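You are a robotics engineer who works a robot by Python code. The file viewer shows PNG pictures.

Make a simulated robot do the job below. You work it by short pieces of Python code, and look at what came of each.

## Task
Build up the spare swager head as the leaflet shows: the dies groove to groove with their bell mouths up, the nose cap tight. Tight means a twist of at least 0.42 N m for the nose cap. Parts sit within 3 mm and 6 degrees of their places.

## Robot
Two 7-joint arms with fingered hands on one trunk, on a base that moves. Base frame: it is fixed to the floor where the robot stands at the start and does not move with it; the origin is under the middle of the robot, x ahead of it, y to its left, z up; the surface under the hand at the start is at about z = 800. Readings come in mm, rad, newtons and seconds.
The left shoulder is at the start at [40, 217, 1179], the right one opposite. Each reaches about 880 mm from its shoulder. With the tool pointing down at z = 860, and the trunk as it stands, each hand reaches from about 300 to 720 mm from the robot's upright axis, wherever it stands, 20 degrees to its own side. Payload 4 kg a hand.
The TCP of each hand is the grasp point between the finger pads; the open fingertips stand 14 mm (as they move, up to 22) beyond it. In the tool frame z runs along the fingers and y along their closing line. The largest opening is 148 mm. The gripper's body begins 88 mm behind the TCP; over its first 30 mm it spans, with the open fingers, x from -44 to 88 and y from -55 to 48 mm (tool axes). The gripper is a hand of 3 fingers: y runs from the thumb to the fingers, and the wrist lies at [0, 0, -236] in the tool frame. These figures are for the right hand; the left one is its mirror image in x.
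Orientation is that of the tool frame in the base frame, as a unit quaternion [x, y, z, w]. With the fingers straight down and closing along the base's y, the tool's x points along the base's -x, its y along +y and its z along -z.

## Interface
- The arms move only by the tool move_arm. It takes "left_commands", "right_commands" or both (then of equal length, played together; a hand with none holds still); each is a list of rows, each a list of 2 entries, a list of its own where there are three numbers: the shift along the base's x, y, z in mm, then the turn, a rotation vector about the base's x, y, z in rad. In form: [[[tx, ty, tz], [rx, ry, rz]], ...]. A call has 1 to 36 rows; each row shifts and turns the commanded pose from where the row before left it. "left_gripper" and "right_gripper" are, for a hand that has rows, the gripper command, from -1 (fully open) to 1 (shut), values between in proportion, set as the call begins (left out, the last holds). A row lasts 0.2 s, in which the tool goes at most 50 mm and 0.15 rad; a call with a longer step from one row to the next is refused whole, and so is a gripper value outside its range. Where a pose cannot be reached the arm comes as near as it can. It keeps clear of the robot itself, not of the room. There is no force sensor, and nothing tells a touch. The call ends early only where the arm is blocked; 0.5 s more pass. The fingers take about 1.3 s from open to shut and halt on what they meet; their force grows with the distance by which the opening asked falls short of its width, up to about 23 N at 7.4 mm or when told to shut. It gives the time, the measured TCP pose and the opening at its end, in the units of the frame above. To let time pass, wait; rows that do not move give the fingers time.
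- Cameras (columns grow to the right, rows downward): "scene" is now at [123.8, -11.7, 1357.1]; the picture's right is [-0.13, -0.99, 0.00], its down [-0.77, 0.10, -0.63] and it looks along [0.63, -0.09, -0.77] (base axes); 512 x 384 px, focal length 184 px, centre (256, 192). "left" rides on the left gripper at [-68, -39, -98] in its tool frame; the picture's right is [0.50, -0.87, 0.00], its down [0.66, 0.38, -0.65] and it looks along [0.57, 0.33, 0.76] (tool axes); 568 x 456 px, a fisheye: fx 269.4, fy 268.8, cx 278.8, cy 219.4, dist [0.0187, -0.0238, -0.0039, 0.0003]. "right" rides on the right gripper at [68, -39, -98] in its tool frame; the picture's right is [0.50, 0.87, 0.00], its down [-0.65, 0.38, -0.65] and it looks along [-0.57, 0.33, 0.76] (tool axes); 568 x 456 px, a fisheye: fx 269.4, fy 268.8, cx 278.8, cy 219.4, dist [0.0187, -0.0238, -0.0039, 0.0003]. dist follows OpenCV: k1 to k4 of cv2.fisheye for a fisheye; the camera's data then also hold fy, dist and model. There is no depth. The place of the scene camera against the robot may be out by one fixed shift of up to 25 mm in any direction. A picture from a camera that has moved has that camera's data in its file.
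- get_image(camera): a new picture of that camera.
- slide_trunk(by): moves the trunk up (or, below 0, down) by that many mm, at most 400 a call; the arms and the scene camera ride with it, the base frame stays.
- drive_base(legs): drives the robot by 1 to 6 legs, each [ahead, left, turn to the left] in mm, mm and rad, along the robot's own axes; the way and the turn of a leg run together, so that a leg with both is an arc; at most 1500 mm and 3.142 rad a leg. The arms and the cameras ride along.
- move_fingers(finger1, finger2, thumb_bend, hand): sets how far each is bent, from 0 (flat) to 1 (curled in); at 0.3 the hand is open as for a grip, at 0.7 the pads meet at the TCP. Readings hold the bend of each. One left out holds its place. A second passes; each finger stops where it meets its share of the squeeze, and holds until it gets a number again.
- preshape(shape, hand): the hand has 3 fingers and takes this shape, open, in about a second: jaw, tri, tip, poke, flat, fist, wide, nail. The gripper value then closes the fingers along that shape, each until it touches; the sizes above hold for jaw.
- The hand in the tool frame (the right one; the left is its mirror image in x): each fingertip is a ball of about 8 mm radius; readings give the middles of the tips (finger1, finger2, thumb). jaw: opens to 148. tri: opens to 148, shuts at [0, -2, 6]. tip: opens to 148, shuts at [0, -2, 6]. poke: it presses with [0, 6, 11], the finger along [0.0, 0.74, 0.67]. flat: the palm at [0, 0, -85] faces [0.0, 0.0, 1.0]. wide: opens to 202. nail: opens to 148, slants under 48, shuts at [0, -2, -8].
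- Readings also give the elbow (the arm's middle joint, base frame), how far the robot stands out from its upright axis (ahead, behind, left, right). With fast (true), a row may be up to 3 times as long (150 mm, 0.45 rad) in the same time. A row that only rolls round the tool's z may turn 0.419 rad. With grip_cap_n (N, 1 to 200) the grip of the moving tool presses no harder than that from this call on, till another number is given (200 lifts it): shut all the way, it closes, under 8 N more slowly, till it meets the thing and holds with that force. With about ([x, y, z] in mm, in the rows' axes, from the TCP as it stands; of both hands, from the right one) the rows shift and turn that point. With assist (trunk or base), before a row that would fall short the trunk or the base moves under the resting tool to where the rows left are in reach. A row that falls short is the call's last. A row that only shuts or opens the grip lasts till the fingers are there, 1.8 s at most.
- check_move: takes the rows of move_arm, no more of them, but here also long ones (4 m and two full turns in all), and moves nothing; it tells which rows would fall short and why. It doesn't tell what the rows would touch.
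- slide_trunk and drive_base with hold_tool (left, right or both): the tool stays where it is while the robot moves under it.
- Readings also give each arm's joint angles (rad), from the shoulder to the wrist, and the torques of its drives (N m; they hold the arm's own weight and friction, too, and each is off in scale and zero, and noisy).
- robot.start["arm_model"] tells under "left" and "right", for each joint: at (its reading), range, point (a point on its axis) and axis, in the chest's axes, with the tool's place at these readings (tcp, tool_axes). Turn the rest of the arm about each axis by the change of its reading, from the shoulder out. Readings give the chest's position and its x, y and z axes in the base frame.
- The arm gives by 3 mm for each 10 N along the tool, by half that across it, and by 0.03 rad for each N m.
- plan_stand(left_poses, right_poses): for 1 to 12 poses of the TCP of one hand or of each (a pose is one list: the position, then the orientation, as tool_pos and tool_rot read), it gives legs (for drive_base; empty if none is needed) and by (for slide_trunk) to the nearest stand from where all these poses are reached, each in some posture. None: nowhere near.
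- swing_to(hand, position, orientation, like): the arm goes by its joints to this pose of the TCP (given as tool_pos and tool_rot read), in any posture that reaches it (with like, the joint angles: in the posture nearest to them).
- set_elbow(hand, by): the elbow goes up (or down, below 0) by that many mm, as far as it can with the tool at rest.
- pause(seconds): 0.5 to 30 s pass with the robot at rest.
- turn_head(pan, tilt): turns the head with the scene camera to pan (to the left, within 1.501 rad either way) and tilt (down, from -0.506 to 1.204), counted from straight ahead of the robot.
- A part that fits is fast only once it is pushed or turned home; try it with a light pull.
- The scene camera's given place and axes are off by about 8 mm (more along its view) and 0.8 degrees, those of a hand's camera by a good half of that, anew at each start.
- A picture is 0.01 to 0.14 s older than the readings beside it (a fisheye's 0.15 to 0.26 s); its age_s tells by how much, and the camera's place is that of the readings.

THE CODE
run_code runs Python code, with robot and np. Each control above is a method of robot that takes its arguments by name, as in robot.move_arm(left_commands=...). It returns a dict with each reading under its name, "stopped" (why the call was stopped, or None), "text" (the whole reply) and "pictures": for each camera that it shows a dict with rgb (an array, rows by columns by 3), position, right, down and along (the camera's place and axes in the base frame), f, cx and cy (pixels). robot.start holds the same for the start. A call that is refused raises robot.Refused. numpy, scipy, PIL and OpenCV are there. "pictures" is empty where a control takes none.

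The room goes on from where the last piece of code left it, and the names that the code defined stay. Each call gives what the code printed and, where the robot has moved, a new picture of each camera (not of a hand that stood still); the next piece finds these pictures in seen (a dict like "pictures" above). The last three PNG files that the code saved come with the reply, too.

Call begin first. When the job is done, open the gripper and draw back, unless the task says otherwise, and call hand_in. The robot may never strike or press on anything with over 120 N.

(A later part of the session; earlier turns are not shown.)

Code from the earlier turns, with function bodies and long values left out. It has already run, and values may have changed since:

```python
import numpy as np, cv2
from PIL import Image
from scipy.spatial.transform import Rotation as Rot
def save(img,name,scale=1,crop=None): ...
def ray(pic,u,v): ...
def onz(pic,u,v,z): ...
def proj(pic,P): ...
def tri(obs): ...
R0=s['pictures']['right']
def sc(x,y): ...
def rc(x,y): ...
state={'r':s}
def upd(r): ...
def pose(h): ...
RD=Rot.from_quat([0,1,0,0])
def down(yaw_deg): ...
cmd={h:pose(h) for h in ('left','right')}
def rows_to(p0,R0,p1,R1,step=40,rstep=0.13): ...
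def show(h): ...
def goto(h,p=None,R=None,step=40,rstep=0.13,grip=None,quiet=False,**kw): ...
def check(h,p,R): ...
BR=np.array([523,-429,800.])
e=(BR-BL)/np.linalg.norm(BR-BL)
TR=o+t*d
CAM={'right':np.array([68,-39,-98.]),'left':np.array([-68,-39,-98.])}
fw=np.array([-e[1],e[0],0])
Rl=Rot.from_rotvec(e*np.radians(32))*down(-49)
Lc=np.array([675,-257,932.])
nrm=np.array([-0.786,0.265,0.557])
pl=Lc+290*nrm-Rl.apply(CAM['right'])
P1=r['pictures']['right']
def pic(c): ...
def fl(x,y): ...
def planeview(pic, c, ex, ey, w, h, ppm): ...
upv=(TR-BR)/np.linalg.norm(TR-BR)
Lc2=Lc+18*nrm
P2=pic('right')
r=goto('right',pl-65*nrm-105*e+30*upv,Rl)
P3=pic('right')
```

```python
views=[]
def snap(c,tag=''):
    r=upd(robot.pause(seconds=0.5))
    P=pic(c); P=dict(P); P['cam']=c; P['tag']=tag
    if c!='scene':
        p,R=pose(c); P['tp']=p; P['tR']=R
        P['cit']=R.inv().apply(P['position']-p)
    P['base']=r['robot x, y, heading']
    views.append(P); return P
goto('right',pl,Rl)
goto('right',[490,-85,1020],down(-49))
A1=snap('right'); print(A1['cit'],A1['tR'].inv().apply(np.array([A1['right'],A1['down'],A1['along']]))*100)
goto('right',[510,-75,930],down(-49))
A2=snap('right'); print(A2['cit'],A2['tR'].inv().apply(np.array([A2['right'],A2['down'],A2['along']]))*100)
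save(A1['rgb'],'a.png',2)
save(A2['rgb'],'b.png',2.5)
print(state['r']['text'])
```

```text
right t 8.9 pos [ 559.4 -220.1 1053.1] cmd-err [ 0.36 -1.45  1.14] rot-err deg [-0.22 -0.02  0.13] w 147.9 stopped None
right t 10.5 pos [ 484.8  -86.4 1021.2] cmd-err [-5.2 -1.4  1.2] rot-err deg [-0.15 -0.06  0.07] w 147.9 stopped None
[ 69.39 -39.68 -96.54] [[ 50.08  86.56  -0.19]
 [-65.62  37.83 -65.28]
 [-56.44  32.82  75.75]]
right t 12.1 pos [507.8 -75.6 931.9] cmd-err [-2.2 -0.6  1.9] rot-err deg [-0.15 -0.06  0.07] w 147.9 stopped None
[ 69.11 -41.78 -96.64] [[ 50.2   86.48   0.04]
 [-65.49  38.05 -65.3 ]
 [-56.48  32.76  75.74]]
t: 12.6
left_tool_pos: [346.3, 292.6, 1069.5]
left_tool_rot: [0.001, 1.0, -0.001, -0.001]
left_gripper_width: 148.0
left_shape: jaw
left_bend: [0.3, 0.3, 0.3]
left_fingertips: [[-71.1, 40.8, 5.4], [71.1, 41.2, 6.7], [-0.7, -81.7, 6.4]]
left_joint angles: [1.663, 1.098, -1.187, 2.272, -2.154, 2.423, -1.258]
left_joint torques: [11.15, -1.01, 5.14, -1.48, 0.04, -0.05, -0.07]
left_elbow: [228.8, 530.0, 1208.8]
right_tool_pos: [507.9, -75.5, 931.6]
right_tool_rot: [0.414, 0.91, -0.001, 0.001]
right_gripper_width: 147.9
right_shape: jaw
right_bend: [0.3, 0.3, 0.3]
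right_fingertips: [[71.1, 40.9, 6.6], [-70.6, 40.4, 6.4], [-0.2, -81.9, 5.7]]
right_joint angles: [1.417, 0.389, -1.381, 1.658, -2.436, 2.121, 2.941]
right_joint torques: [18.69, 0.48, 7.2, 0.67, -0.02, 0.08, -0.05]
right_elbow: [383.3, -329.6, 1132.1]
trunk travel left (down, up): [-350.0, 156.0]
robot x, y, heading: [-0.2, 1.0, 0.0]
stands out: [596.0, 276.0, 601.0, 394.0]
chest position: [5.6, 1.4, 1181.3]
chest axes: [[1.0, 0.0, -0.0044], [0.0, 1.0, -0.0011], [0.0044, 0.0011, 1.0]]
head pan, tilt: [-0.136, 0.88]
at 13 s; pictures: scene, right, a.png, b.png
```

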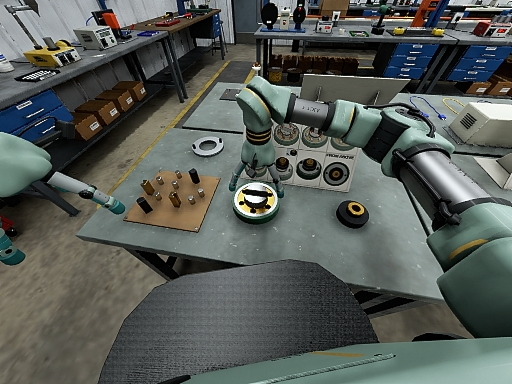

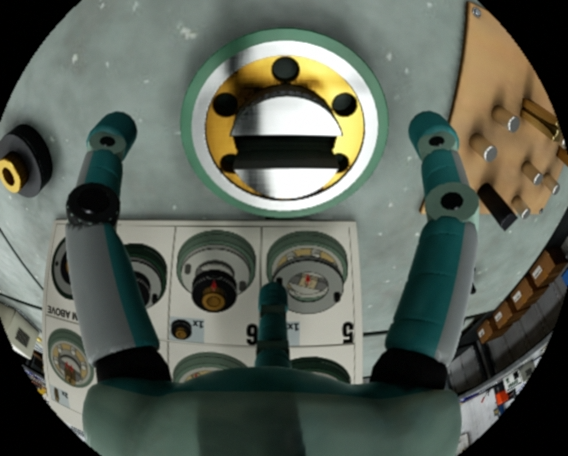

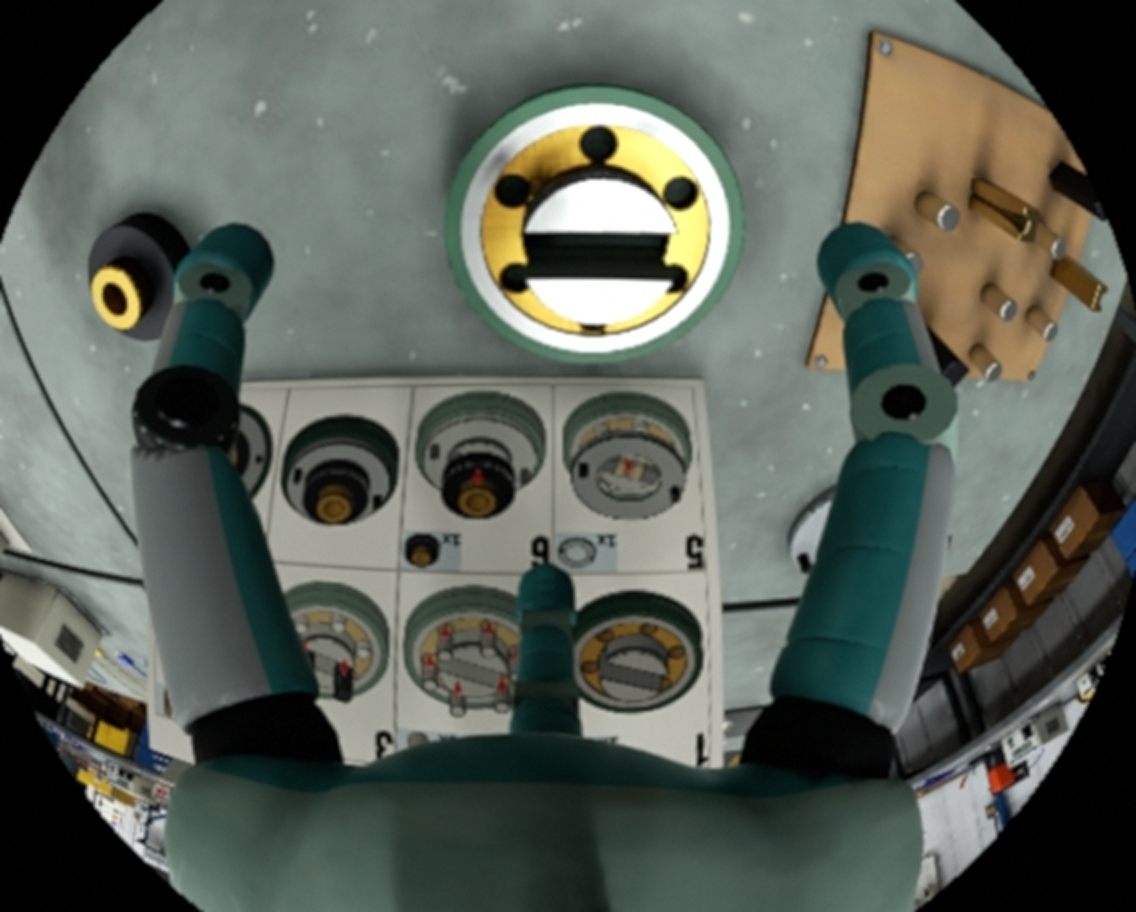

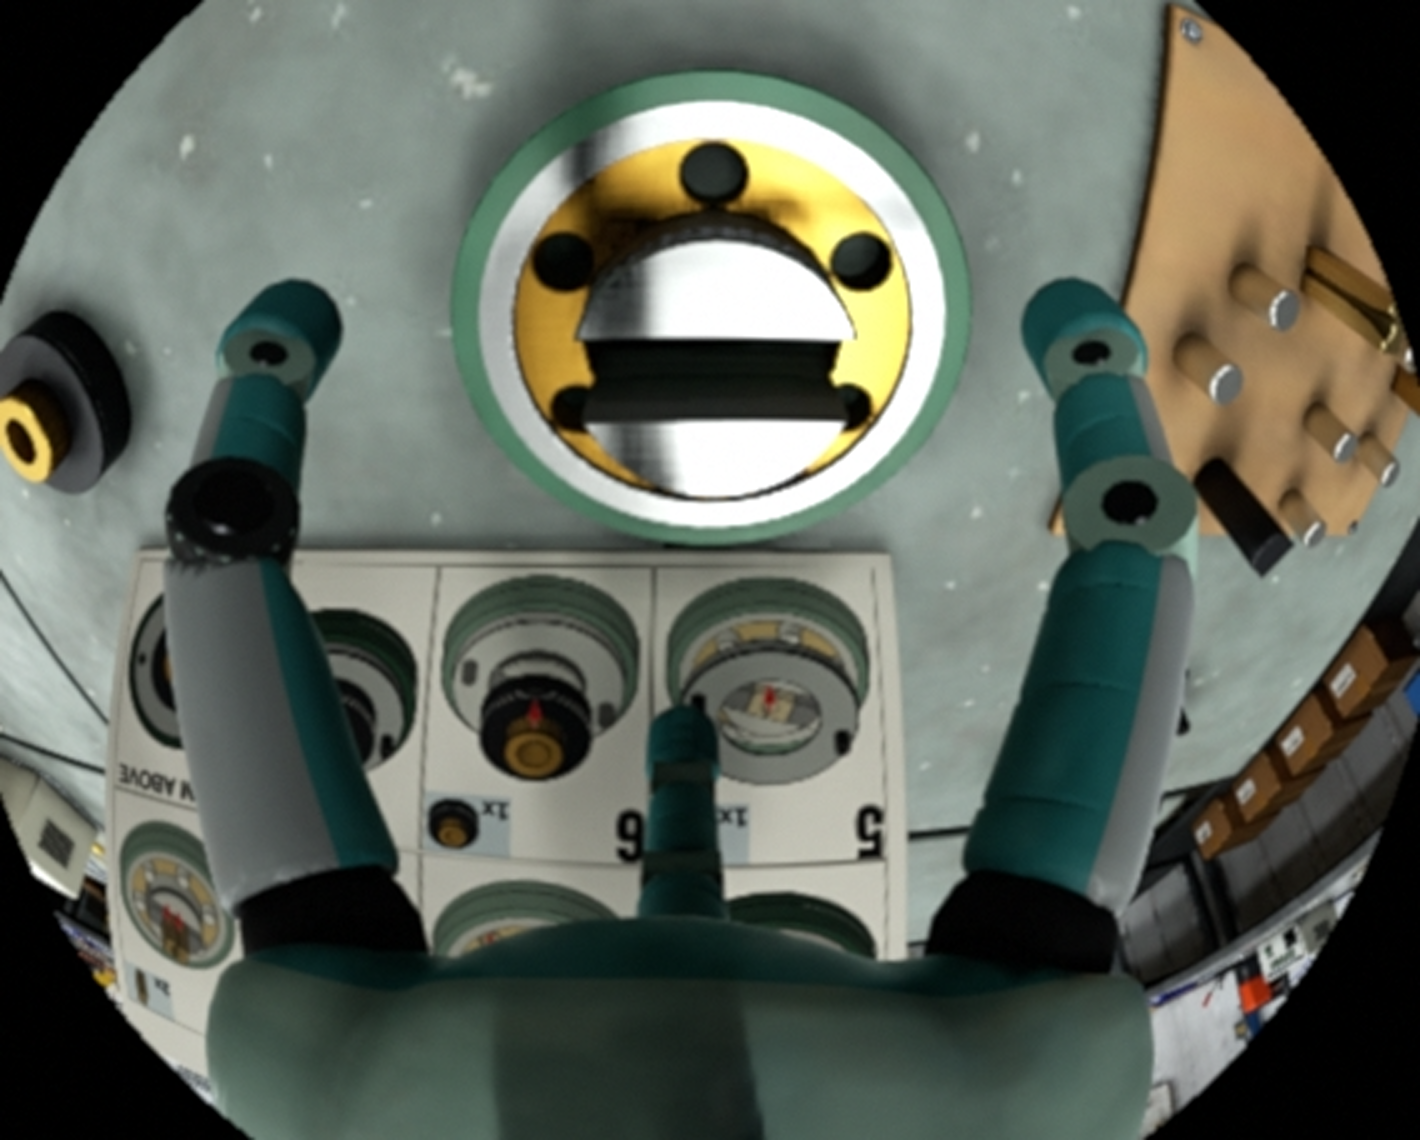

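```python
Z=[[[0,0,0],[0,0,0]]]
def grip(h,g,n=1,**kw):
    r=upd(robot.move_arm(**{h+'_commands':Z*n,h+'_gripper':g},**kw)); return r
ims=[]
for sh in ['jaw','tip','tri','nail']:
    r=upd(robot.preshape(shape=sh,hand='left'))
    row=[]
    for g in [0.3,0.6,0.75,1.0]:
        r=grip('left',g,2)
        print(sh,g,r['left_gripper_width'],r['left_bend'],r['left_fingertips'],r['left_tool_pos'])
        if g in (0.6,1.0):
            robot.pause(seconds=0.5); row.append(pic('left')['rgb'][130:456,100:470])
    ims.append(np.vstack(row))
Image.fromarray(np.hstack(ims)).save('a.png')
r=upd(robot.preshape(shape='jaw',hand='left'))
```

```text
jaw 0.3 52.7 [0.56, 0.56, 0.56] [[-29.4, 16.5, 6.6], [29.2, 17.5, 6.5], [-0.4, -33.3, 5.8]] [344.7, 291.4, 1071.6]
jaw 0.6 28.3 [0.62, 0.62, 0.62] [[-18.2, 10.1, 5.8], [18.7, 11.1, 6.0], [-0.2, -23.0, 6.2]] [344.7, 291.4, 1071.7]
jaw 0.75 17.7 [0.69, 0.69, 0.65] [[-10.2, 6.6, 3.5], [11.7, 5.6, 3.7], [-0.7, -13.8, 3.9]] [344.7, 291.4, 1071.7]
jaw 1.0 0.1 [0.71, 0.71, 0.7] [[-5.0, 3.7, 6.8], [4.5, 4.1, 6.1], [-0.4, -5.9, 4.6]] [344.7, 291.4, 1071.7]
tip 0.3 51.4 [0.57, 0.57, 0.56] [[-28.7, 15.9, 5.8], [27.7, 16.2, 6.2], [0.0, -33.9, 6.6]] [344.7, 291.5, 1071.7]
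tip 0.6 30.0 [0.62, 0.63, 0.62] [[-19.3, 10.8, 6.4], [19.3, 10.4, 6.3], [0.6, -23.5, 6.0]] [344.7, 291.4, 1071.7]
tip 0.75 18.2 [0.66, 0.66, 0.65] [[-13.7, 7.8, 6.1], [13.8, 7.4, 5.9], [0.4, -17.2, 6.1]] [344.7, 291.4, 1071.7]
tip 1.0 0.0 [0.71, 0.71, 0.7] [[-4.8, 4.0, 5.8], [4.7, 3.2, 4.6], [-0.1, -5.3, 5.6]] [344.7, 291.4, 1071.7]
tri 0.3 50.6 [0.59, 0.59, 0.56] [[-25.6, 14.2, 5.0], [24.5, 15.3, 5.2], [-0.4, -31.7, 5.2]] [344.7, 291.5, 1071.7]
tri 0.6 29.0 [0.64, 0.64, 0.62] [[-17.6, 10.2, 5.2], [18.4, 10.0, 5.1], [0.3, -20.7, 5.2]] [344.7, 291.4, 1071.7]
tri 0.75 17.5 [0.67, 0.67, 0.65] [[-13.4, 8.3, 4.8], [12.8, 8.3, 4.7], [-0.8, -16.5, 5.9]] [344.7, 291.4, 1071.7]
tri 1.0 0.2 [0.71, 0.71, 0.7] [[-5.2, 3.8, 6.3], [5.3, 3.5, 6.1], [0.2, -5.8, 5.7]] [344.7, 291.4, 1071.7]
nail 0.3 50.6 [0.59, 0.6, 0.48] [[-29.9, 17.3, -6.7], [29.8, 17.1, -6.0], [0.2, -35.0, -5.9]] [344.7, 291.4, 1071.7]
nail 0.6 28.5 [0.67, 0.67, 0.56] [[-19.9, 10.7, -8.3], [19.0, 9.8, -8.1], [0.0, -22.0, -8.1]] [344.7, 291.4, 1071.7]
nail 0.75 17.4 [0.72, 0.72, 0.59] [[-12.6, 7.2, -10.6], [12.9, 7.5, -10.4], [0.5, -16.2, -9.1]] [344.7, 291.4, 1071.7]
nail 1.0 0.1 [0.75, 0.75, 0.65] [[-5.7, 3.0, -8.7], [5.3, 3.8, -8.5], [0.0, -5.7, -9.0]] [344.7, 291.4, 1071.7]
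at 49 s; pictures: scene, left, a.png
```

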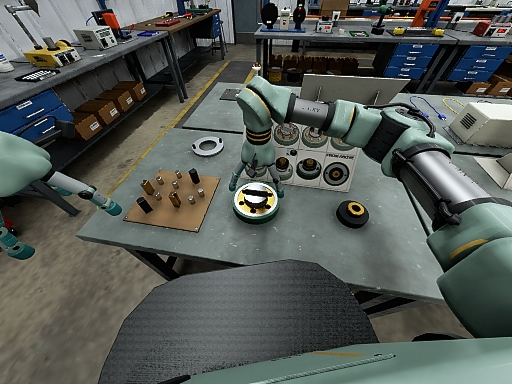

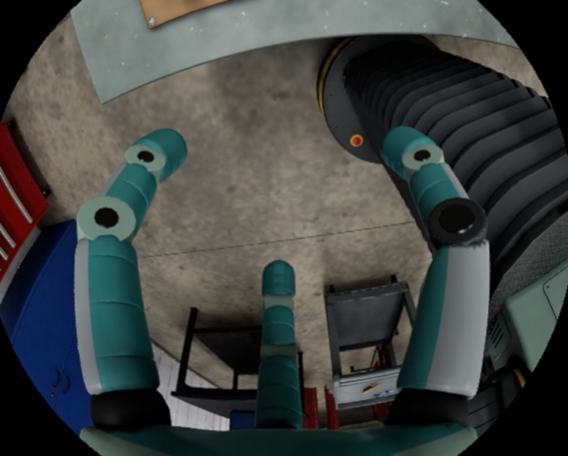

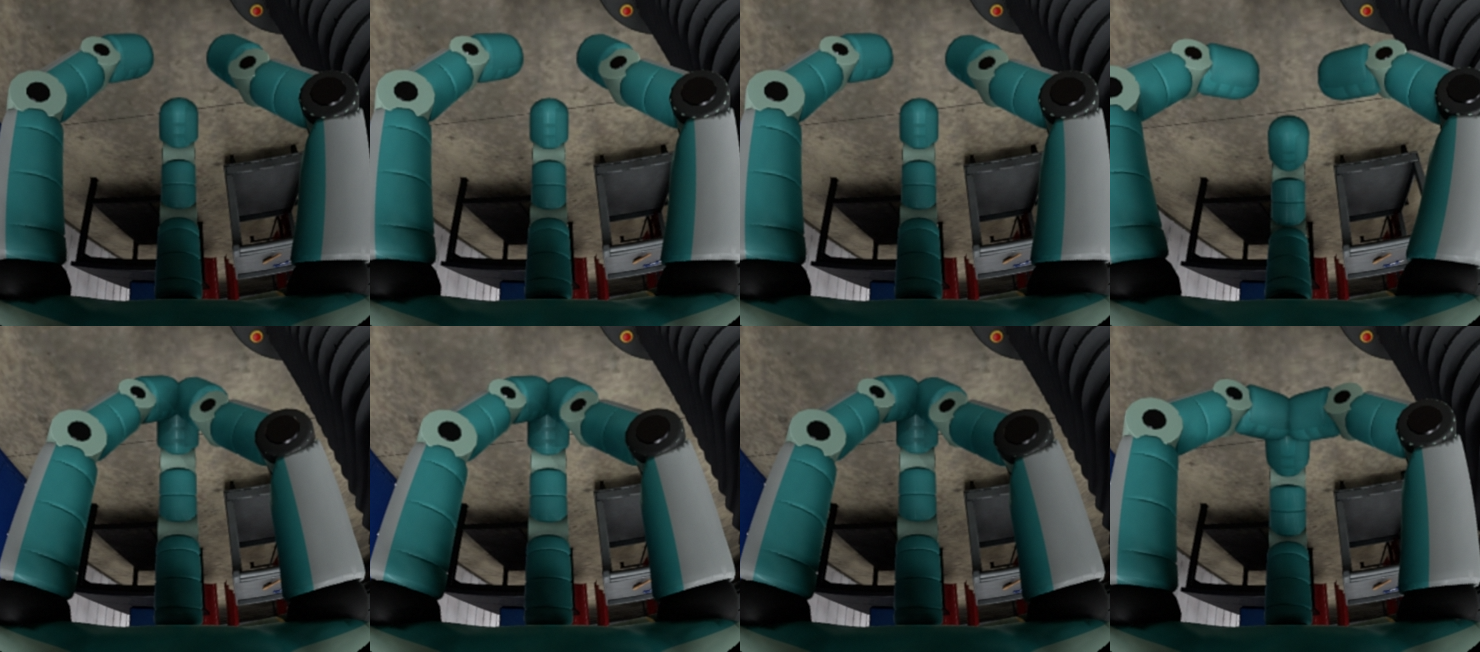

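```python
cmd['left']=pose('left')
goto('right',[480,-110,1050],down(-20))
goto('left',[380,330,1020],down(100),grip=-1)
B1=snap('left'); save(B1['rgb'],'a.png',2)
print(state['r']['text'])
```

```text
right t 50.4 pos [ 477.1 -109.2 1048.9] cmd-err [-2.9  0.8 -1.1] rot-err deg [-0.17 -0.32  0.3 ] w 147.9 stopped None
left t 53.7 pos [ 379.6  328.7 1019.5] cmd-err [-0.4 -1.3 -0.5] rot-err deg [ 0.13  0.34 -0.02] w 146.7 stopped None
t: 54.2
left_tool_pos: [379.5, 328.5, 1019.6]
left_tool_rot: [0.765, -0.644, -0.002, 0.0]
left_gripper_width: 146.7
left_shape: jaw
left_bend: [0.3, 0.3, 0.31]
left_fingertips: [[-71.2, 40.7, 6.1], [70.6, 41.3, 5.7], [0.1, -82.2, 6.5]]
left_joint angles: [1.347, 1.131, -1.021, 2.176, -2.407, 2.466, 0.251]
left_joint torques: [12.1, 2.46, 5.5, 0.01, 0.03, -0.08, -0.06]
left_elbow: [217.8, 536.0, 1163.4]
right_tool_pos: [477.1, -109.0, 1048.9]
right_tool_rot: [0.172, 0.985, -0.001, 0.003]
right_gripper_width: 147.9
right_shape: jaw
right_bend: [0.3, 0.3, 0.3]
right_fingertips: [[71.1, 40.9, 6.6], [-70.6, 40.4, 6.4], [-0.2, -81.9, 5.7]]
right_joint angles: [1.684, 0.496, -1.4, 1.784, -2.213, 2.206, 2.447]
right_joint torques: [18.06, -0.33, 6.21, -1.12, 0.04, -0.07, -0.06]
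right_elbow: [376.2, -364.0, 1230.9]
trunk travel left (down, up): [-357.0, 148.0]
robot x, y, heading: [-0.2, 1.0, 0.0]
stands out: [568.0, 276.0, 612.0, 429.0]
chest position: [4.7, 1.1, 1186.3]
chest axes: [[1.0, 0.0, -0.0043], [0.0, 1.0, -0.001], [0.0043, 0.001, 1.0]]
head pan, tilt: [-0.136, 0.88]
at 54 s; pictures: scene, right, left, a.png
```

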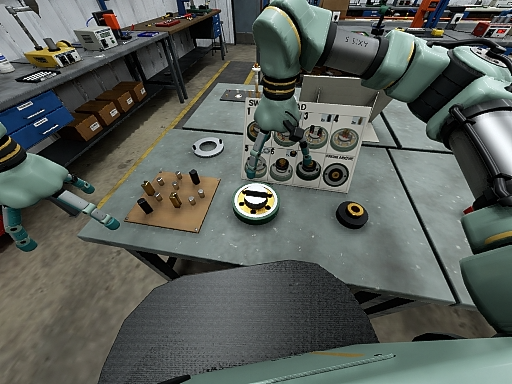

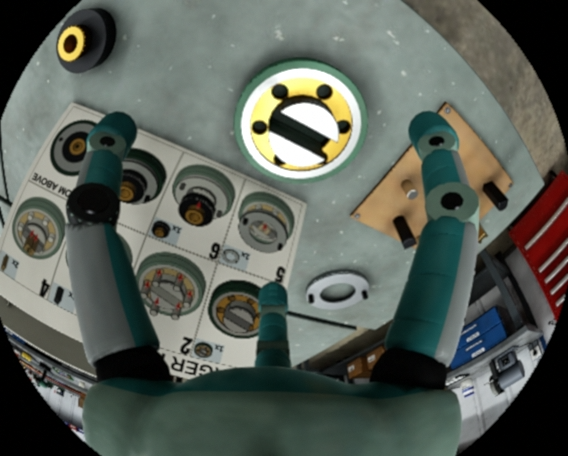

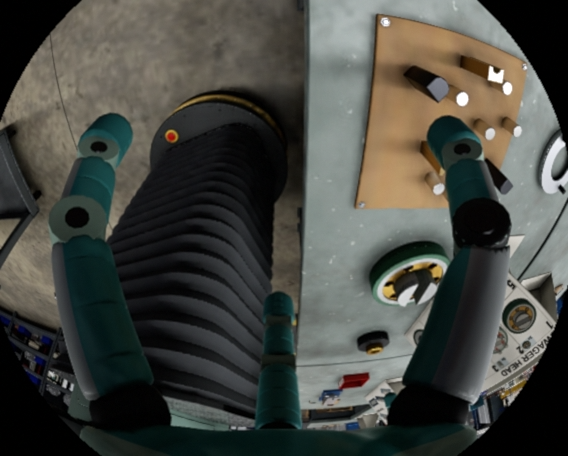

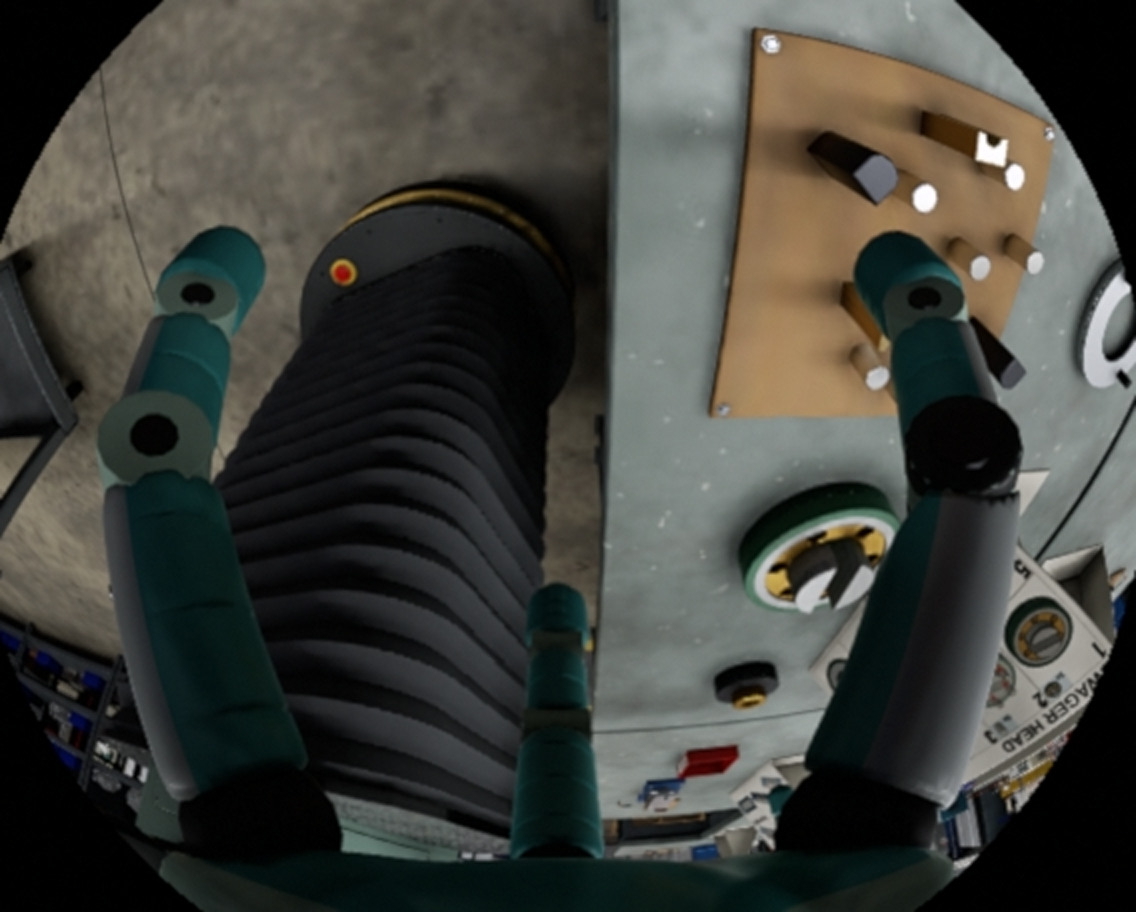

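```python
def h2(x,y,k=2): return ((x+.5)/k-.5,(y+.5)/k-.5)
E=[onz(B1,*h2(*p),800) for p in [(615,10),(614,200),(610,400),(603,600)]]
for p in E: print(p,p@fw)
for n,p in [('bc nearL',(770,44)),('bc nearR',(723,409)),('bc farL',(1049,133))]: print(n,onz(B1,*h2(*p),805))
for n,p,z in [('hamA',(876,176),850),('dieA',(992,149),850),('r1',(924,197),835),('r2',(1014,176),835),('r3',(980,266),835),('r4',(1033,262),835),('r5',(877,377),835),('hamB',(1012,373),850)]:
    q=onz(B1,*h2(*p),z); print(n,q,q@fw,-q@e)
# column silhouette: tangent plane distance
for p in [(546,450),(543,550),(574,300)]:
    o,d=ray(B1,*h2(*p)); t=-(o@e)/(d@e); q=o+t*d; print(q,q@fw)
```

```text
[443.12 418.86 800.  ] 286.31524461995934
[406.18 310.27 800.  ] 285.951444855047
[359.61 168.8  800.  ] 286.95314208013593
[276.49 -88.98 800.  ] 290.4305431333816
bc nearL [520.61 380.02 805.  ]
bc nearR [438.86 136.1  805.  ]
bc farL [749.04 305.12 805.  ]
hamA [549.88 303.41 850.  ] 424.3343216707808 463.00122749566384
dieA [639.86 310.14 850.  ] 507.46363937799805 498.08186582218684
r1 [591.7  279.24 835.  ] 471.6760116650603 453.43370459763156
r2 [673.67 284.68 835.  ] 547.6275203080116 484.74306992221926
r3 [640.07 222.31 835.  ] 535.6799318197986 414.9157177139451
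r4 [697.32 216.09 835.  ] 591.9298934100967 427.28219367235806
r5 [552.05 152.35 835.  ] 474.5917788452757 320.52219486022113
hamB [674.67 131.34 850.  ] 597.500956114587 339.73408107212344
[210.88 -70.99 547.73] 222.5045967297351
[211.22 -71.11 725.95] 222.86643313736312
[256.65 -86.4   68.8 ] 270.80544839949226
at 54 s; pictures: none, as the robot has not moved
```

```python
print(np.degrees(np.arctan2(*(E[0]-E[2])[[0,1]])))
r=upd(robot.drive_base(legs=[[0,0,-0.322],[15,170,0]]))
print(r['text'])
cmd={h:pose(h) for h in ('left','right')}
```

```text
18.467599445635503
t: 57.6
left_tool_pos: [531.5, 350.4, 1020.3]
left_tool_rot: [-0.652, 0.758, 0.004, -0.001]
left_gripper_width: 146.7
left_shape: jaw
left_bend: [0.3, 0.3, 0.31]
left_fingertips: [[-71.2, 40.7, 6.1], [70.6, 41.3, 5.7], [0.1, -82.2, 6.5]]
left_joint angles: [1.349, 1.131, -1.021, 2.176, -2.407, 2.468, 0.251]
left_joint torques: [11.09, 3.55, 5.31, -0.32, 0.05, -0.16, -0.1]
left_elbow: [444.5, 602.8, 1163.1]
right_tool_pos: [487.8, -94.1, 1050.0]
right_tool_rot: [0.327, 0.945, -0.001, 0.003]
right_gripper_width: 147.9
right_shape: jaw
right_bend: [0.3, 0.3, 0.3]
right_fingertips: [[71.1, 40.9, 6.6], [-70.6, 40.4, 6.4], [-0.2, -81.9, 5.7]]
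right_joint angles: [1.684, 0.497, -1.4, 1.785, -2.211, 2.206, 2.447]
right_joint torques: [17.0, -0.26, 7.2, -0.92, 0.0, 0.06, 0.04]
right_elbow: [308.8, -305.2, 1229.5]
trunk travel left (down, up): [-357.0, 148.0]
robot x, y, heading: [66.4, 161.6, -0.32]
stands out: [568.0, 276.0, 612.0, 430.0]
chest position: [73.5, 157.6, 1186.0]
chest axes: [[0.9492, -0.3146, -0.0042], [0.3146, 0.9492, -0.0003], [0.0041, -0.001, 1.0]]
head pan, tilt: [-0.136, 0.88]
at 58 s; pictures: scene, right, left
```

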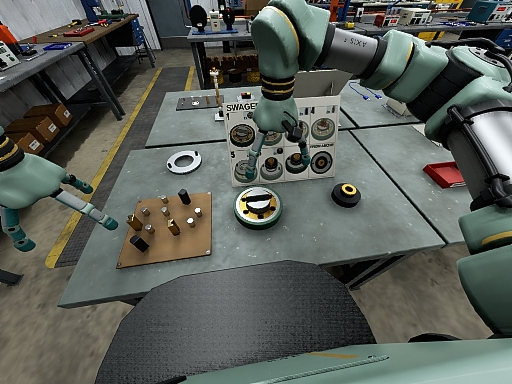

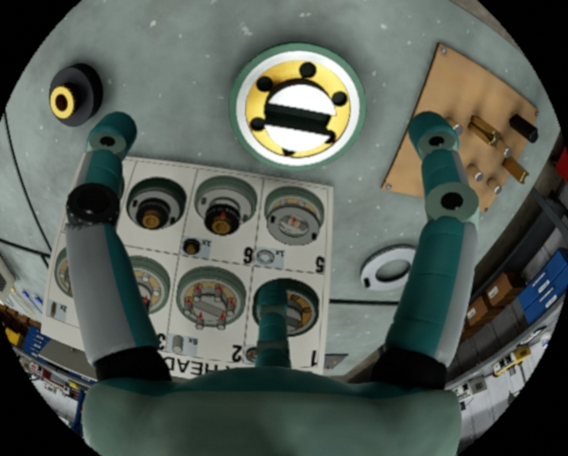

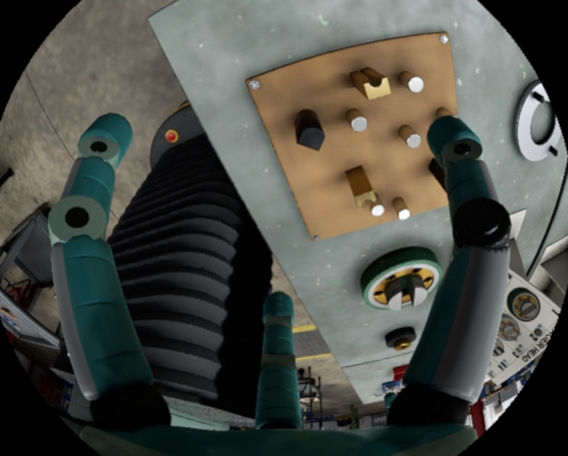

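```python
goto('right',[380,-300,1020],down(-10))
C0=np.array([510,-73.])
def yaw_of(R): 
    x=(R*RD.inv()).apply([1,0,0]); return np.degrees(np.arctan2(x[1],x[0]))
for y in [-60,0,60,100,150,192,230]:
    p0,R0_=cmd['left']; y0=yaw_of(R0_); n=6
    dp=(np.array([*C0,880])-p0)/n
    rows=[[dp.tolist(),[0,0,np.radians(y-y0)/n]]]*n
    r=robot.check_move(left_commands=rows); print(y,r['text'][:300])
```

```text
right t 59.4 pos [ 377.4 -299.5 1016. ] cmd-err [-2.6  0.5 -4. ] rot-err deg [0.02 0.23 0.02] w 147.9 stopped None
-60 every row is in reach
left fingertips at the last pose, as now bent (base frame): [[581.0, -113.0, 874.0], [510.0, 10.0, 874.0], [439.0, -113.0, 873.0]]
0 every row is in reach
left fingertips at the last pose, as now bent (base frame): [[581.0, -31.0, 874.0], [439.0, -31.0, 874.0], [510.0, -154.0, 873.0]]
60 every row is in reach
left fingertips at the last pose, as now bent (base frame): [[510.0, 10.0, 874.0], [439.0, -113.0, 874.0], [581.0, -113.0, 873.0]]
100 every row is in reach
left fingertips at the last pose, as now bent (base frame): [[457.0, -9.0, 874.0], [482.0, -149.0, 874.0], [591.0, -57.0, 873.0]]
150 every row is in reach
left fingertips at the last pose, as now bent (base frame): [[428.0, -72.0, 874.0], [551.0, -143.0, 874.0], [551.0, -1.0, 873.0]]
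192 every row is in reach
left fingertips at the last pose, as now bent (base frame): [[449.0, -127.0, 874.0], [588.0, -97.0, 874.0], [493.0, 9.0, 873.0]]
230 left hand would fall short: row 6 (row 6: joint 5, 7 at its end (1 is at the shoulder); short by 31.0 mm and 0.175 rad; another posture of the arm reaches the last pose; with assist the robot looks for a place from which the rows are in reach)
left fingertips at the last pose, as now bent (base fram
at 59 s; pictures: scene, right
```

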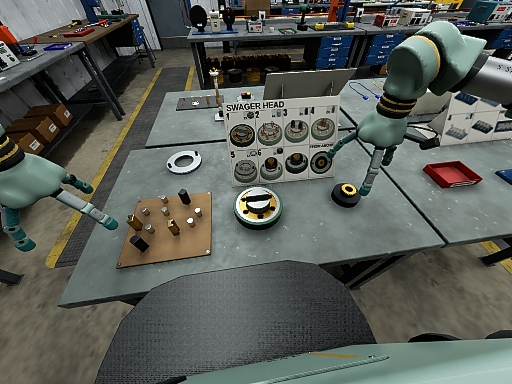

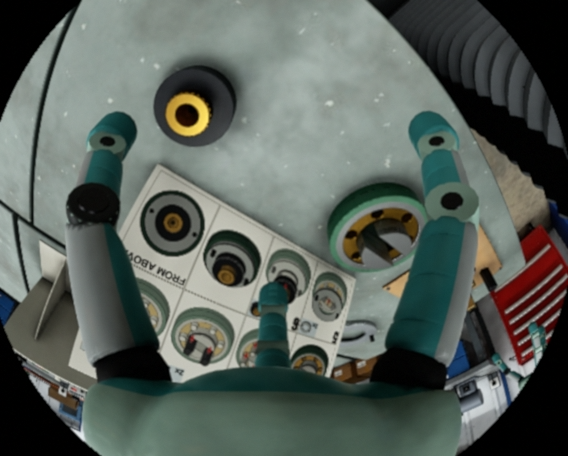

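```python
goto('right',[330,-360,1020],down(-10))
def gom(h,p=None,R=None,**kw):
    # start from the measured pose
    c=cmd[h]; cmd[h]=pose(h)
    return goto(h,c[0] if p is None else p,c[1] if R is None else R,**kw)
gom('left',[520,100,1000],down(100))
LV=[]
for y,z in [(100,925),(145,960),(190,925),(131,910),(70,960),(11,925),(-50,925)]:
    gom('left',[*C0,z],down(y))
    P=snap('left',f'body{y}'); LV.append(P); print(P['cit'],state['r']['left_joint angles'])
Image.fromarray(np.vstack([np.hstack([P['rgb'] for P in LV[:3]]),np.hstack([P['rgb'] for P in LV[3:6]])])).save('a.png')
```

```text
right t 60.5 pos [ 329.9 -360.1 1020.4] cmd-err [-0.1 -0.1  0.4] rot-err deg [0.02 0.23 0.02] w 147.9 stopped None
left t 63.5 pos [520.3 103.8 995.8] cmd-err [ 0.3  3.8 -4.2] rot-err deg [ 0.1  -0.24 -0.02] w 146.7 stopped None
left t 65.2 pos [509.6 -75.1 928.7] cmd-err [-0.4 -2.1  3.7] rot-err deg [-0.03  0.32 -0.02] w 146.7 stopped None
[-67.75 -37.22 -98.49] [1.429, -0.014, -1.401, 1.374, -2.468, 2.108, 1.134]
left t 67.6 pos [509.6 -74.  961.9] cmd-err [-0.4 -1.   1.9] rot-err deg [ 0.03  0.11 -0.17] w 146.7 stopped None
[-69.09 -40.   -97.78] [1.491, -0.014, -1.361, 1.382, -2.466, 2.196, 1.88]
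left t 70.1 pos [510.3 -73.6 924.6] cmd-err [ 0.3 -0.6 -0.4] rot-err deg [0.1  0.12 0.21] w 146.7 stopped None
[-67.22 -40.37 -95.84] [1.384, -0.016, -1.349, 1.375, -2.569, 2.178, 2.655]
left t 72.7 pos [511.4 -71.8 909.4] cmd-err [ 1.4  1.2 -0.6] rot-err deg [ 0.26  0.01 -0.03] w 146.7 stopped None
[-69.4  -38.36 -96.05] [1.457, -0.002, -1.511, 1.374, -2.34, 1.965, 1.759]
left t 75.7 pos [507.5 -72.8 959.1] cmd-err [-2.5  0.2 -0.9] rot-err deg [-0.07  0.09 -0.04] w 146.7 stopped None
[-67.9  -39.67 -96.86] [1.637, 0.002, -1.597, 1.386, -2.108, 1.89, 0.749]
left t 78.3 pos [510.5 -72.5 924.2] cmd-err [ 0.5  0.5 -0.8] rot-err deg [0.32 0.26 0.14] w 146.7 stopped None
[-67.08 -39.05 -97.78] [1.646, -0.007, -1.731, 1.375, -1.988, 1.719, -0.211]
left t 81.1 pos [510.7 -73.9 926. ] cmd-err [ 0.7 -0.9  1. ] rot-err deg [-0.1   0.05 -0.05] w 146.7 stopped None
[-65.13 -39.79 -98.47] [1.707, -0.019, -1.819, 1.382, -1.869, 1.611, -1.241]
at 82 s; pictures: scene, right, left, a.png
```

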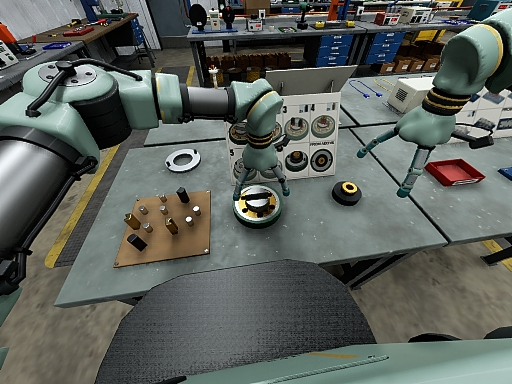

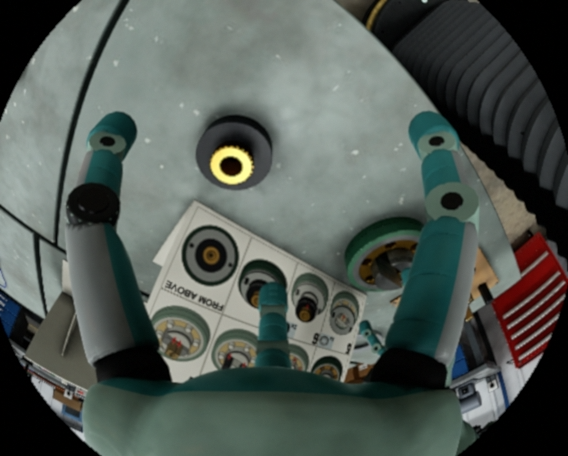

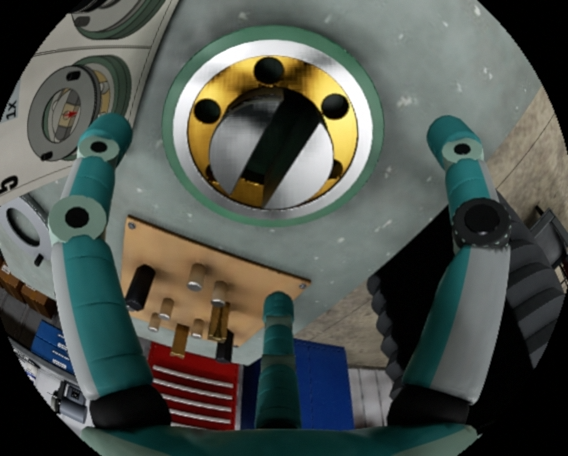

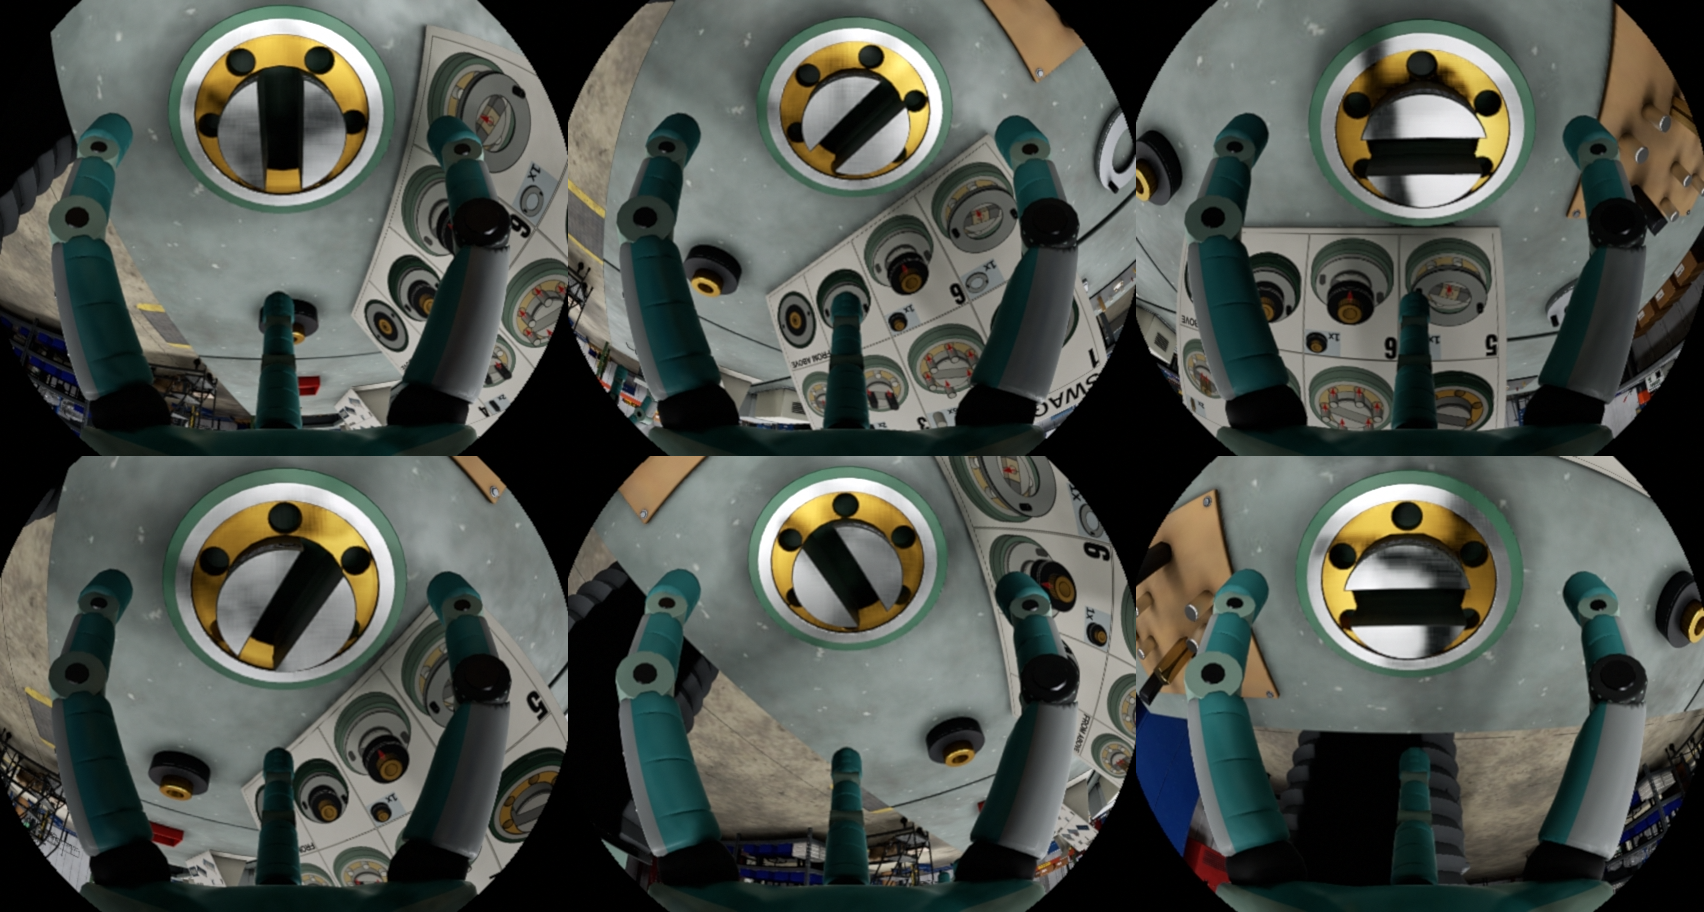

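```python
ex=np.array([0,-1.,0]);ey=np.array([-1.,0,0])
def topview(P,c,z,w=180,ppm=3,h=None): return planeview(P,[c[0],c[1],z],ex,ey,w,w if h is None else h,ppm)
ims=[topview(P,C0,840) for P in [LV[0],LV[2],LV[5],LV[6]]]
Image.fromarray(np.vstack([np.hstack(ims[:2]),np.hstack(ims[2:])])).save('a.png')
```

```text
at 82 s; pictures: a.png
```

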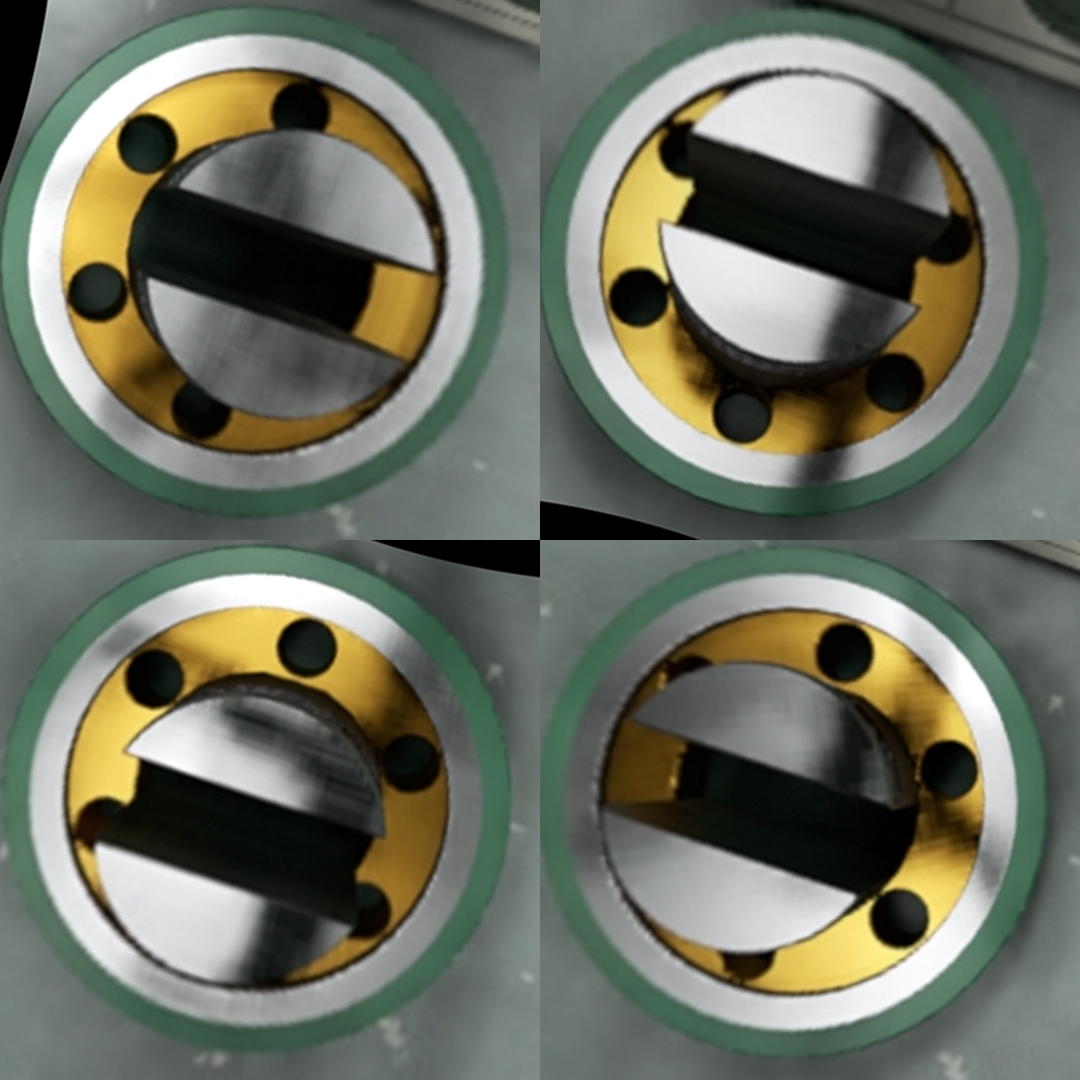

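```python
from scipy.optimize import least_squares
from scipy.ndimage import map_coordinates, gaussian_filter
def camR(P): 
    return Rot.from_matrix(np.array([P['right'],P['down'],P['along']]).T)
def withpose(P,pos,R):
    Q=dict(P); M=R.as_matrix(); Q['position']=np.asarray(pos,float); Q['right'],Q['down'],Q['along']=M[:,0],M[:,1],M[:,2]; return Q
NOM={'left':Rot.from_matrix(np.array([[0.5,-0.866,0],[0.6565,0.379,-0.652],[0.5647,0.326,0.758]]).T),'right':Rot.from_matrix(np.array([[0.5,0.866,0],[-0.6565,0.379,-0.652],[-0.5647,0.326,0.758]]).T)}
HE={'left':np.zeros(6),'right':np.zeros(6)}
def basepose(P):
    # average the two noisy readings (tool pose and the camera's place) to one tool pose
    h=P['cam']; R1=P['tR']; R2=camR(P)*NOM[h].inv()
    R=Rot.from_rotvec(0.5*(R2*R1.inv()).as_rotvec())*R1
    p=0.5*(P['tp']+P['position']-R.apply(CAM[h]))
    return p,R
def campose(P,he=None,dv=np.zeros(6)):
    h=P['cam']; he=HE[h] if he is None else he
    if 'bp' not in P: P['bp']=basepose(P)
    p,R=P['bp']
    R=Rot.from_rotvec(np.radians(dv[3:]))*R; p=p+dv[:3]
    return withpose(P,p+R.apply(CAM[h]+he[:3]),R*Rot.from_rotvec(np.radians(he[3:]))*NOM[h])
def rays(P,uv):
    x=(uv[:,0]-P['cx'])/P['f']; y=(uv[:,1]-P['cy'])/P['fy']; td=np.hypot(x,y); k=P['dist']; th=td.copy()
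    for _ in range(8):
        th-=(th*(1+k[0]*th**2+k[1]*th**4+k[2]*th**6+k[3]*th**8)-td)/(1+3*k[0]*th**2+5*k[1]*th**4+7*k[2]*th**6+9*k[3]*th**8)
    s=np.sin(th)/np.maximum(td,1e-9)
    return np.stack([x*s,y*s,np.cos(th)],1)
def hit(Q,dc,z):
    d=dc@np.array([Q['right'],Q['down'],Q['along']]); o=Q['position']
    return (o+d*((z-o[2])/d[:,2])[:,None])[:,:2]
def sig(P):
    if 'sig' not in P:
        a=P['rgb'].astype(float); r,g,b=a[...,0],a[...,1],a[...,2]
        P['sig']={'L':(r+g+b)/3,'R':r,'Y':r-b,'G':g-r,'B':b}
    return P['sig']
def edges(Q,S,pts,nrm,sign,rng,thr):
    # search along the 3D normal for the strongest step; returns pixels
    t=np.arange(-rng,rng+1e-6,0.2)
    X=pts[:,None,:]+t[None,:,None]*nrm[:,None,:]
    uv=proj(Q,X); v=map_coordinates(S,[uv[...,1],uv[...,0]],order=1,mode='nearest')
    v=gaussian_filter(v,(0,2.0),mode='nearest'); g=sign*np.gradient(v,axis=1)/0.2
    i=g.argmax(1); n=np.arange(len(i)); ok=(i>1)&(i<len(t)-2)&(g[n,i]>thr)
    i=np.clip(i,1,len(t)-2); a,b,c=g[n,i-1],g[n,i],g[n,i+1]; off=0.5*(a-c)/np.where(abs(a-2*b+c)<1e-9,1,a-2*b+c)
    tt=t[i]+0.2*np.clip(off,-1,1); U=proj(Q,pts+tt[:,None]*nrm)
    ok&=(U[:,0]>2)&(U[:,0]<565)&(U[:,1]>2)&(U[:,1]<453)
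    return U[ok],ok
M=dict(cx=512.7,cy=-68,z=840,R2=76,R3=63.5,zc=839.5,rp=9.5,Rp=53,phi=-18.5,Rs=42,zs=868,w=13,psi=-18.5)
def circ(c,R,z,n,a0=0,a1=360):
    a=np.radians(np.linspace(a0,a1,n,endpoint=False)); N=np.stack([np.cos(a),np.sin(a),0*a],1)
    return np.array([c[0],c[1],z])+R*N,N
def pocket(M,k):
    a=np.radians(M['phi']+60*k); return np.array([M['cx']+M['Rp']*np.cos(a),M['cy']+M['Rp']*np.sin(a)])
def vis(Q,pts,M,margin=2.5):
    o=Q['position']; ok=np.ones(len(pts),bool)
    for f in (0.3,0.6,1.0):
        zz=pts[:,2]+f*(M['zs']-pts[:,2]); q=pts+(o-pts)*((zz-pts[:,2])/(o[2]-pts[:,2]))[:,None]
        ok&=np.hypot(q[:,0]-M['cx'],q[:,1]-M['cy'])>M['Rs']+margin*f
    return ok
def extract(P,Q,M,rng,pockets=range(6),spindle=True):
    S=sig(P); c=(M['cx'],M['cy']); out=[]
    p,n=circ(c,M['R2'],M['z'],120); v=vis(Q,p,M); U,_=edges(Q,S['R'],p[v],n[v],-1,rng,12); out.append(('R2',0,U))
    for k in pockets:
        p,n=circ(pocket(M,k),M['rp'],M['zc'],30); v=vis(Q,p,M)&(abs(np.hypot(*(p[:,:2]-c).T)-M['Rp'])<6.5)
        if v.sum()>2: U,_=edges(Q,S['R'],p[v],n[v],1,min(rng,4),15); out.append(('P',k,U))
    if spindle:
        a=np.radians(M['psi']); u=np.array([np.cos(a),np.sin(a),0]); vv=np.array([-u[1],u[0],0])
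        for sg in (1,-1):
            t=np.linspace(-32,32,25); p=np.array([*c,M['zs']])+sg*M['w']*u+t[:,None]*vv
            U,_=edges(Q,S['B'],p,np.tile(sg*u,(25,1)),1,rng*1.5,15); out.append(('W',sg,U))
        p,n=circ(c,M['Rs'],M['zs'],72); v=abs((p-[*c,0])@u)>M['w']+4
        U,_=edges(Q,S['B'],p[v],n[v],-1,rng*1.5,15); out.append(('S',0,U))
    return [(t,k,U,rays(P,U)) for t,k,U in out if len(U)]
def resid(Q,M,F):
    c=np.array([M['cx'],M['cy']]); R=[]
    for t,k,U,dc in F:
        if t=='R2': R.append(np.linalg.norm(hit(Q,dc,M['z'])-c,axis=1)-M['R2'])
        elif t=='P': R.append(np.linalg.norm(hit(Q,dc,M['zc'])-pocket(M,k),axis=1)-M['rp'])
        elif t=='S': R.append(np.linalg.norm(hit(Q,dc,M['zs'])-c,axis=1)-M['Rs'])
        elif t=='W':
            a=np.radians(M['psi']); R.append((hit(Q,dc,M['zs'])-c)@np.array([np.cos(a),np.sin(a)])*k-M['w'])
    return np.concatenate(R)
keys=['cx','cy','z','R2','zc','rp','Rp','phi','Rs','zs','w','psi']
DV=np.zeros((len(LV),6))
def bundle(VS,DV,M,h,rng,keys=keys):
    F=[extract(P,campose(P,None,dv),M,rng) for P,dv in zip(VS,DV)]
    nk=len(keys)
    def f(x):
        m=dict(M); m.update(zip(keys,x[:nk])); he=x[nk:nk+6]; dv=x[nk+6:].reshape(-1,6)
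        r=[resid(campose(P,he,d),m,Fi)/0.6 for P,d,Fi in zip(VS,dv,F)]
        r=np.concatenate(r); r=np.sign(r)*np.sqrt(0.5*np.log1p(r**2/0.5))
        return np.concatenate([r,he/np.array([3,3,3,.4,.4,.4]),(dv/np.array([.8,.8,.8,.12,.12,.12])).ravel()])
    x0=np.concatenate([[M[k] for k in keys],HE[h],DV.ravel()])
    so=least_squares(f,x0,x_scale='jac',max_nfev=30); x=so.x
    M=dict(M);M.update(zip(keys,x[:nk])); HE[h]=x[nk:nk+6].copy(); DV=x[nk+6:].reshape(-1,6)
    sd=np.sqrt(np.diag(np.linalg.inv(so.jac.T@so.jac)))
    return M,DV,F,sd
for rng in (4.5,3,2,1.5):
    M,DV,F,sd=bundle(LV,DV,M,'left',rng)
print({k:round(float(v),2) for k,v in M.items()}); print(HE['left']); print(DV); print(sd[:18])
print([round(float(np.median(abs(resid(campose(P,None,d),M,Fi)))),2) for P,d,Fi in zip(LV,DV,F)])
def overlay(Q,curves,crop,k=4,pts=None):
    x0,y0,x1,y1=crop; a=cv2.resize(Q['rgb'][y0:y1,x0:x1],None,fx=k,fy=k,interpolation=cv2.INTER_CUBIC).copy()
    for c in curves:
        uv=(proj(Q,c)-[x0,y0]+.5)*k-.5
        for u,v in uv: cv2.circle(a,(int(round(u)),int(round(v))),1,(255,0,0),-1)
    if pts is not None:
        for u,v in (pts-[x0,y0]+.5)*k-.5: cv2.circle(a,(int(round(u)),int(round(v))),1,(0,120,255),-1)
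    return a
def bodycurves(M):
    c=(M['cx'],M['cy']); a=np.radians(M['psi']); u=np.array([np.cos(a),np.sin(a),0]); vv=np.array([-u[1],u[0],0]); t=np.linspace(-39,39,30)[:,None]
    return [circ(c,M['R2'],M['z'],120)[0],circ(c,M['Rs'],M['zs'],90)[0]]+[circ(pocket(M,k),M['rp'],M['zc'],24)[0] for k in range(6)]+[np.array([*c,M['zs']])+sg*M['w']*u+t*vv for sg in (1,-1)]
Image.fromarray(np.hstack([overlay(campose(LV[i],None,DV[i]),bodycurves(M),(160,0,410,240),3) for i in (3,5)])).save('a.png')
```

```text
{'cx': 513.51, 'cy': -67.87, 'z': 848.65, 'R2': 72.4, 'R3': 63.5, 'zc': 844.22, 'rp': 9.73, 'Rp': 50.91, 'phi': -18.39, 'Rs': 38.89, 'zs': 875.37, 'w': 12.86, 'psi': -18.41}
[ 1.9   0.76  0.01 -0.29  0.35 -0.  ]
[[ 0.26 -0.06 -0.04  0.01 -0.    0.  ]
 [-0.49  0.43 -0.55 -0.03  0.03  0.01]
 [ 0.68  0.16 -0.38  0.04  0.04 -0.02]
 [-0.34 -0.74  0.65 -0.01  0.03  0.01]
 [ 0.35  0.27 -0.21 -0.01  0.04  0.02]
 [-0.2   0.31  0.74 -0.04  0.02  0.  ]
 [-0.26 -0.38 -0.21  0.02  0.02 -0.02]]
[0.34 0.34 4.15 1.13 4.2  0.16 0.8  0.4  0.61 3.87 0.2  0.41 1.12 0.83 3.   0.08 0.1  0.39]
[0.08, 0.08, 0.07, 0.08, 0.06, 0.1, 0.09]
at 82 s; pictures: a.png
```

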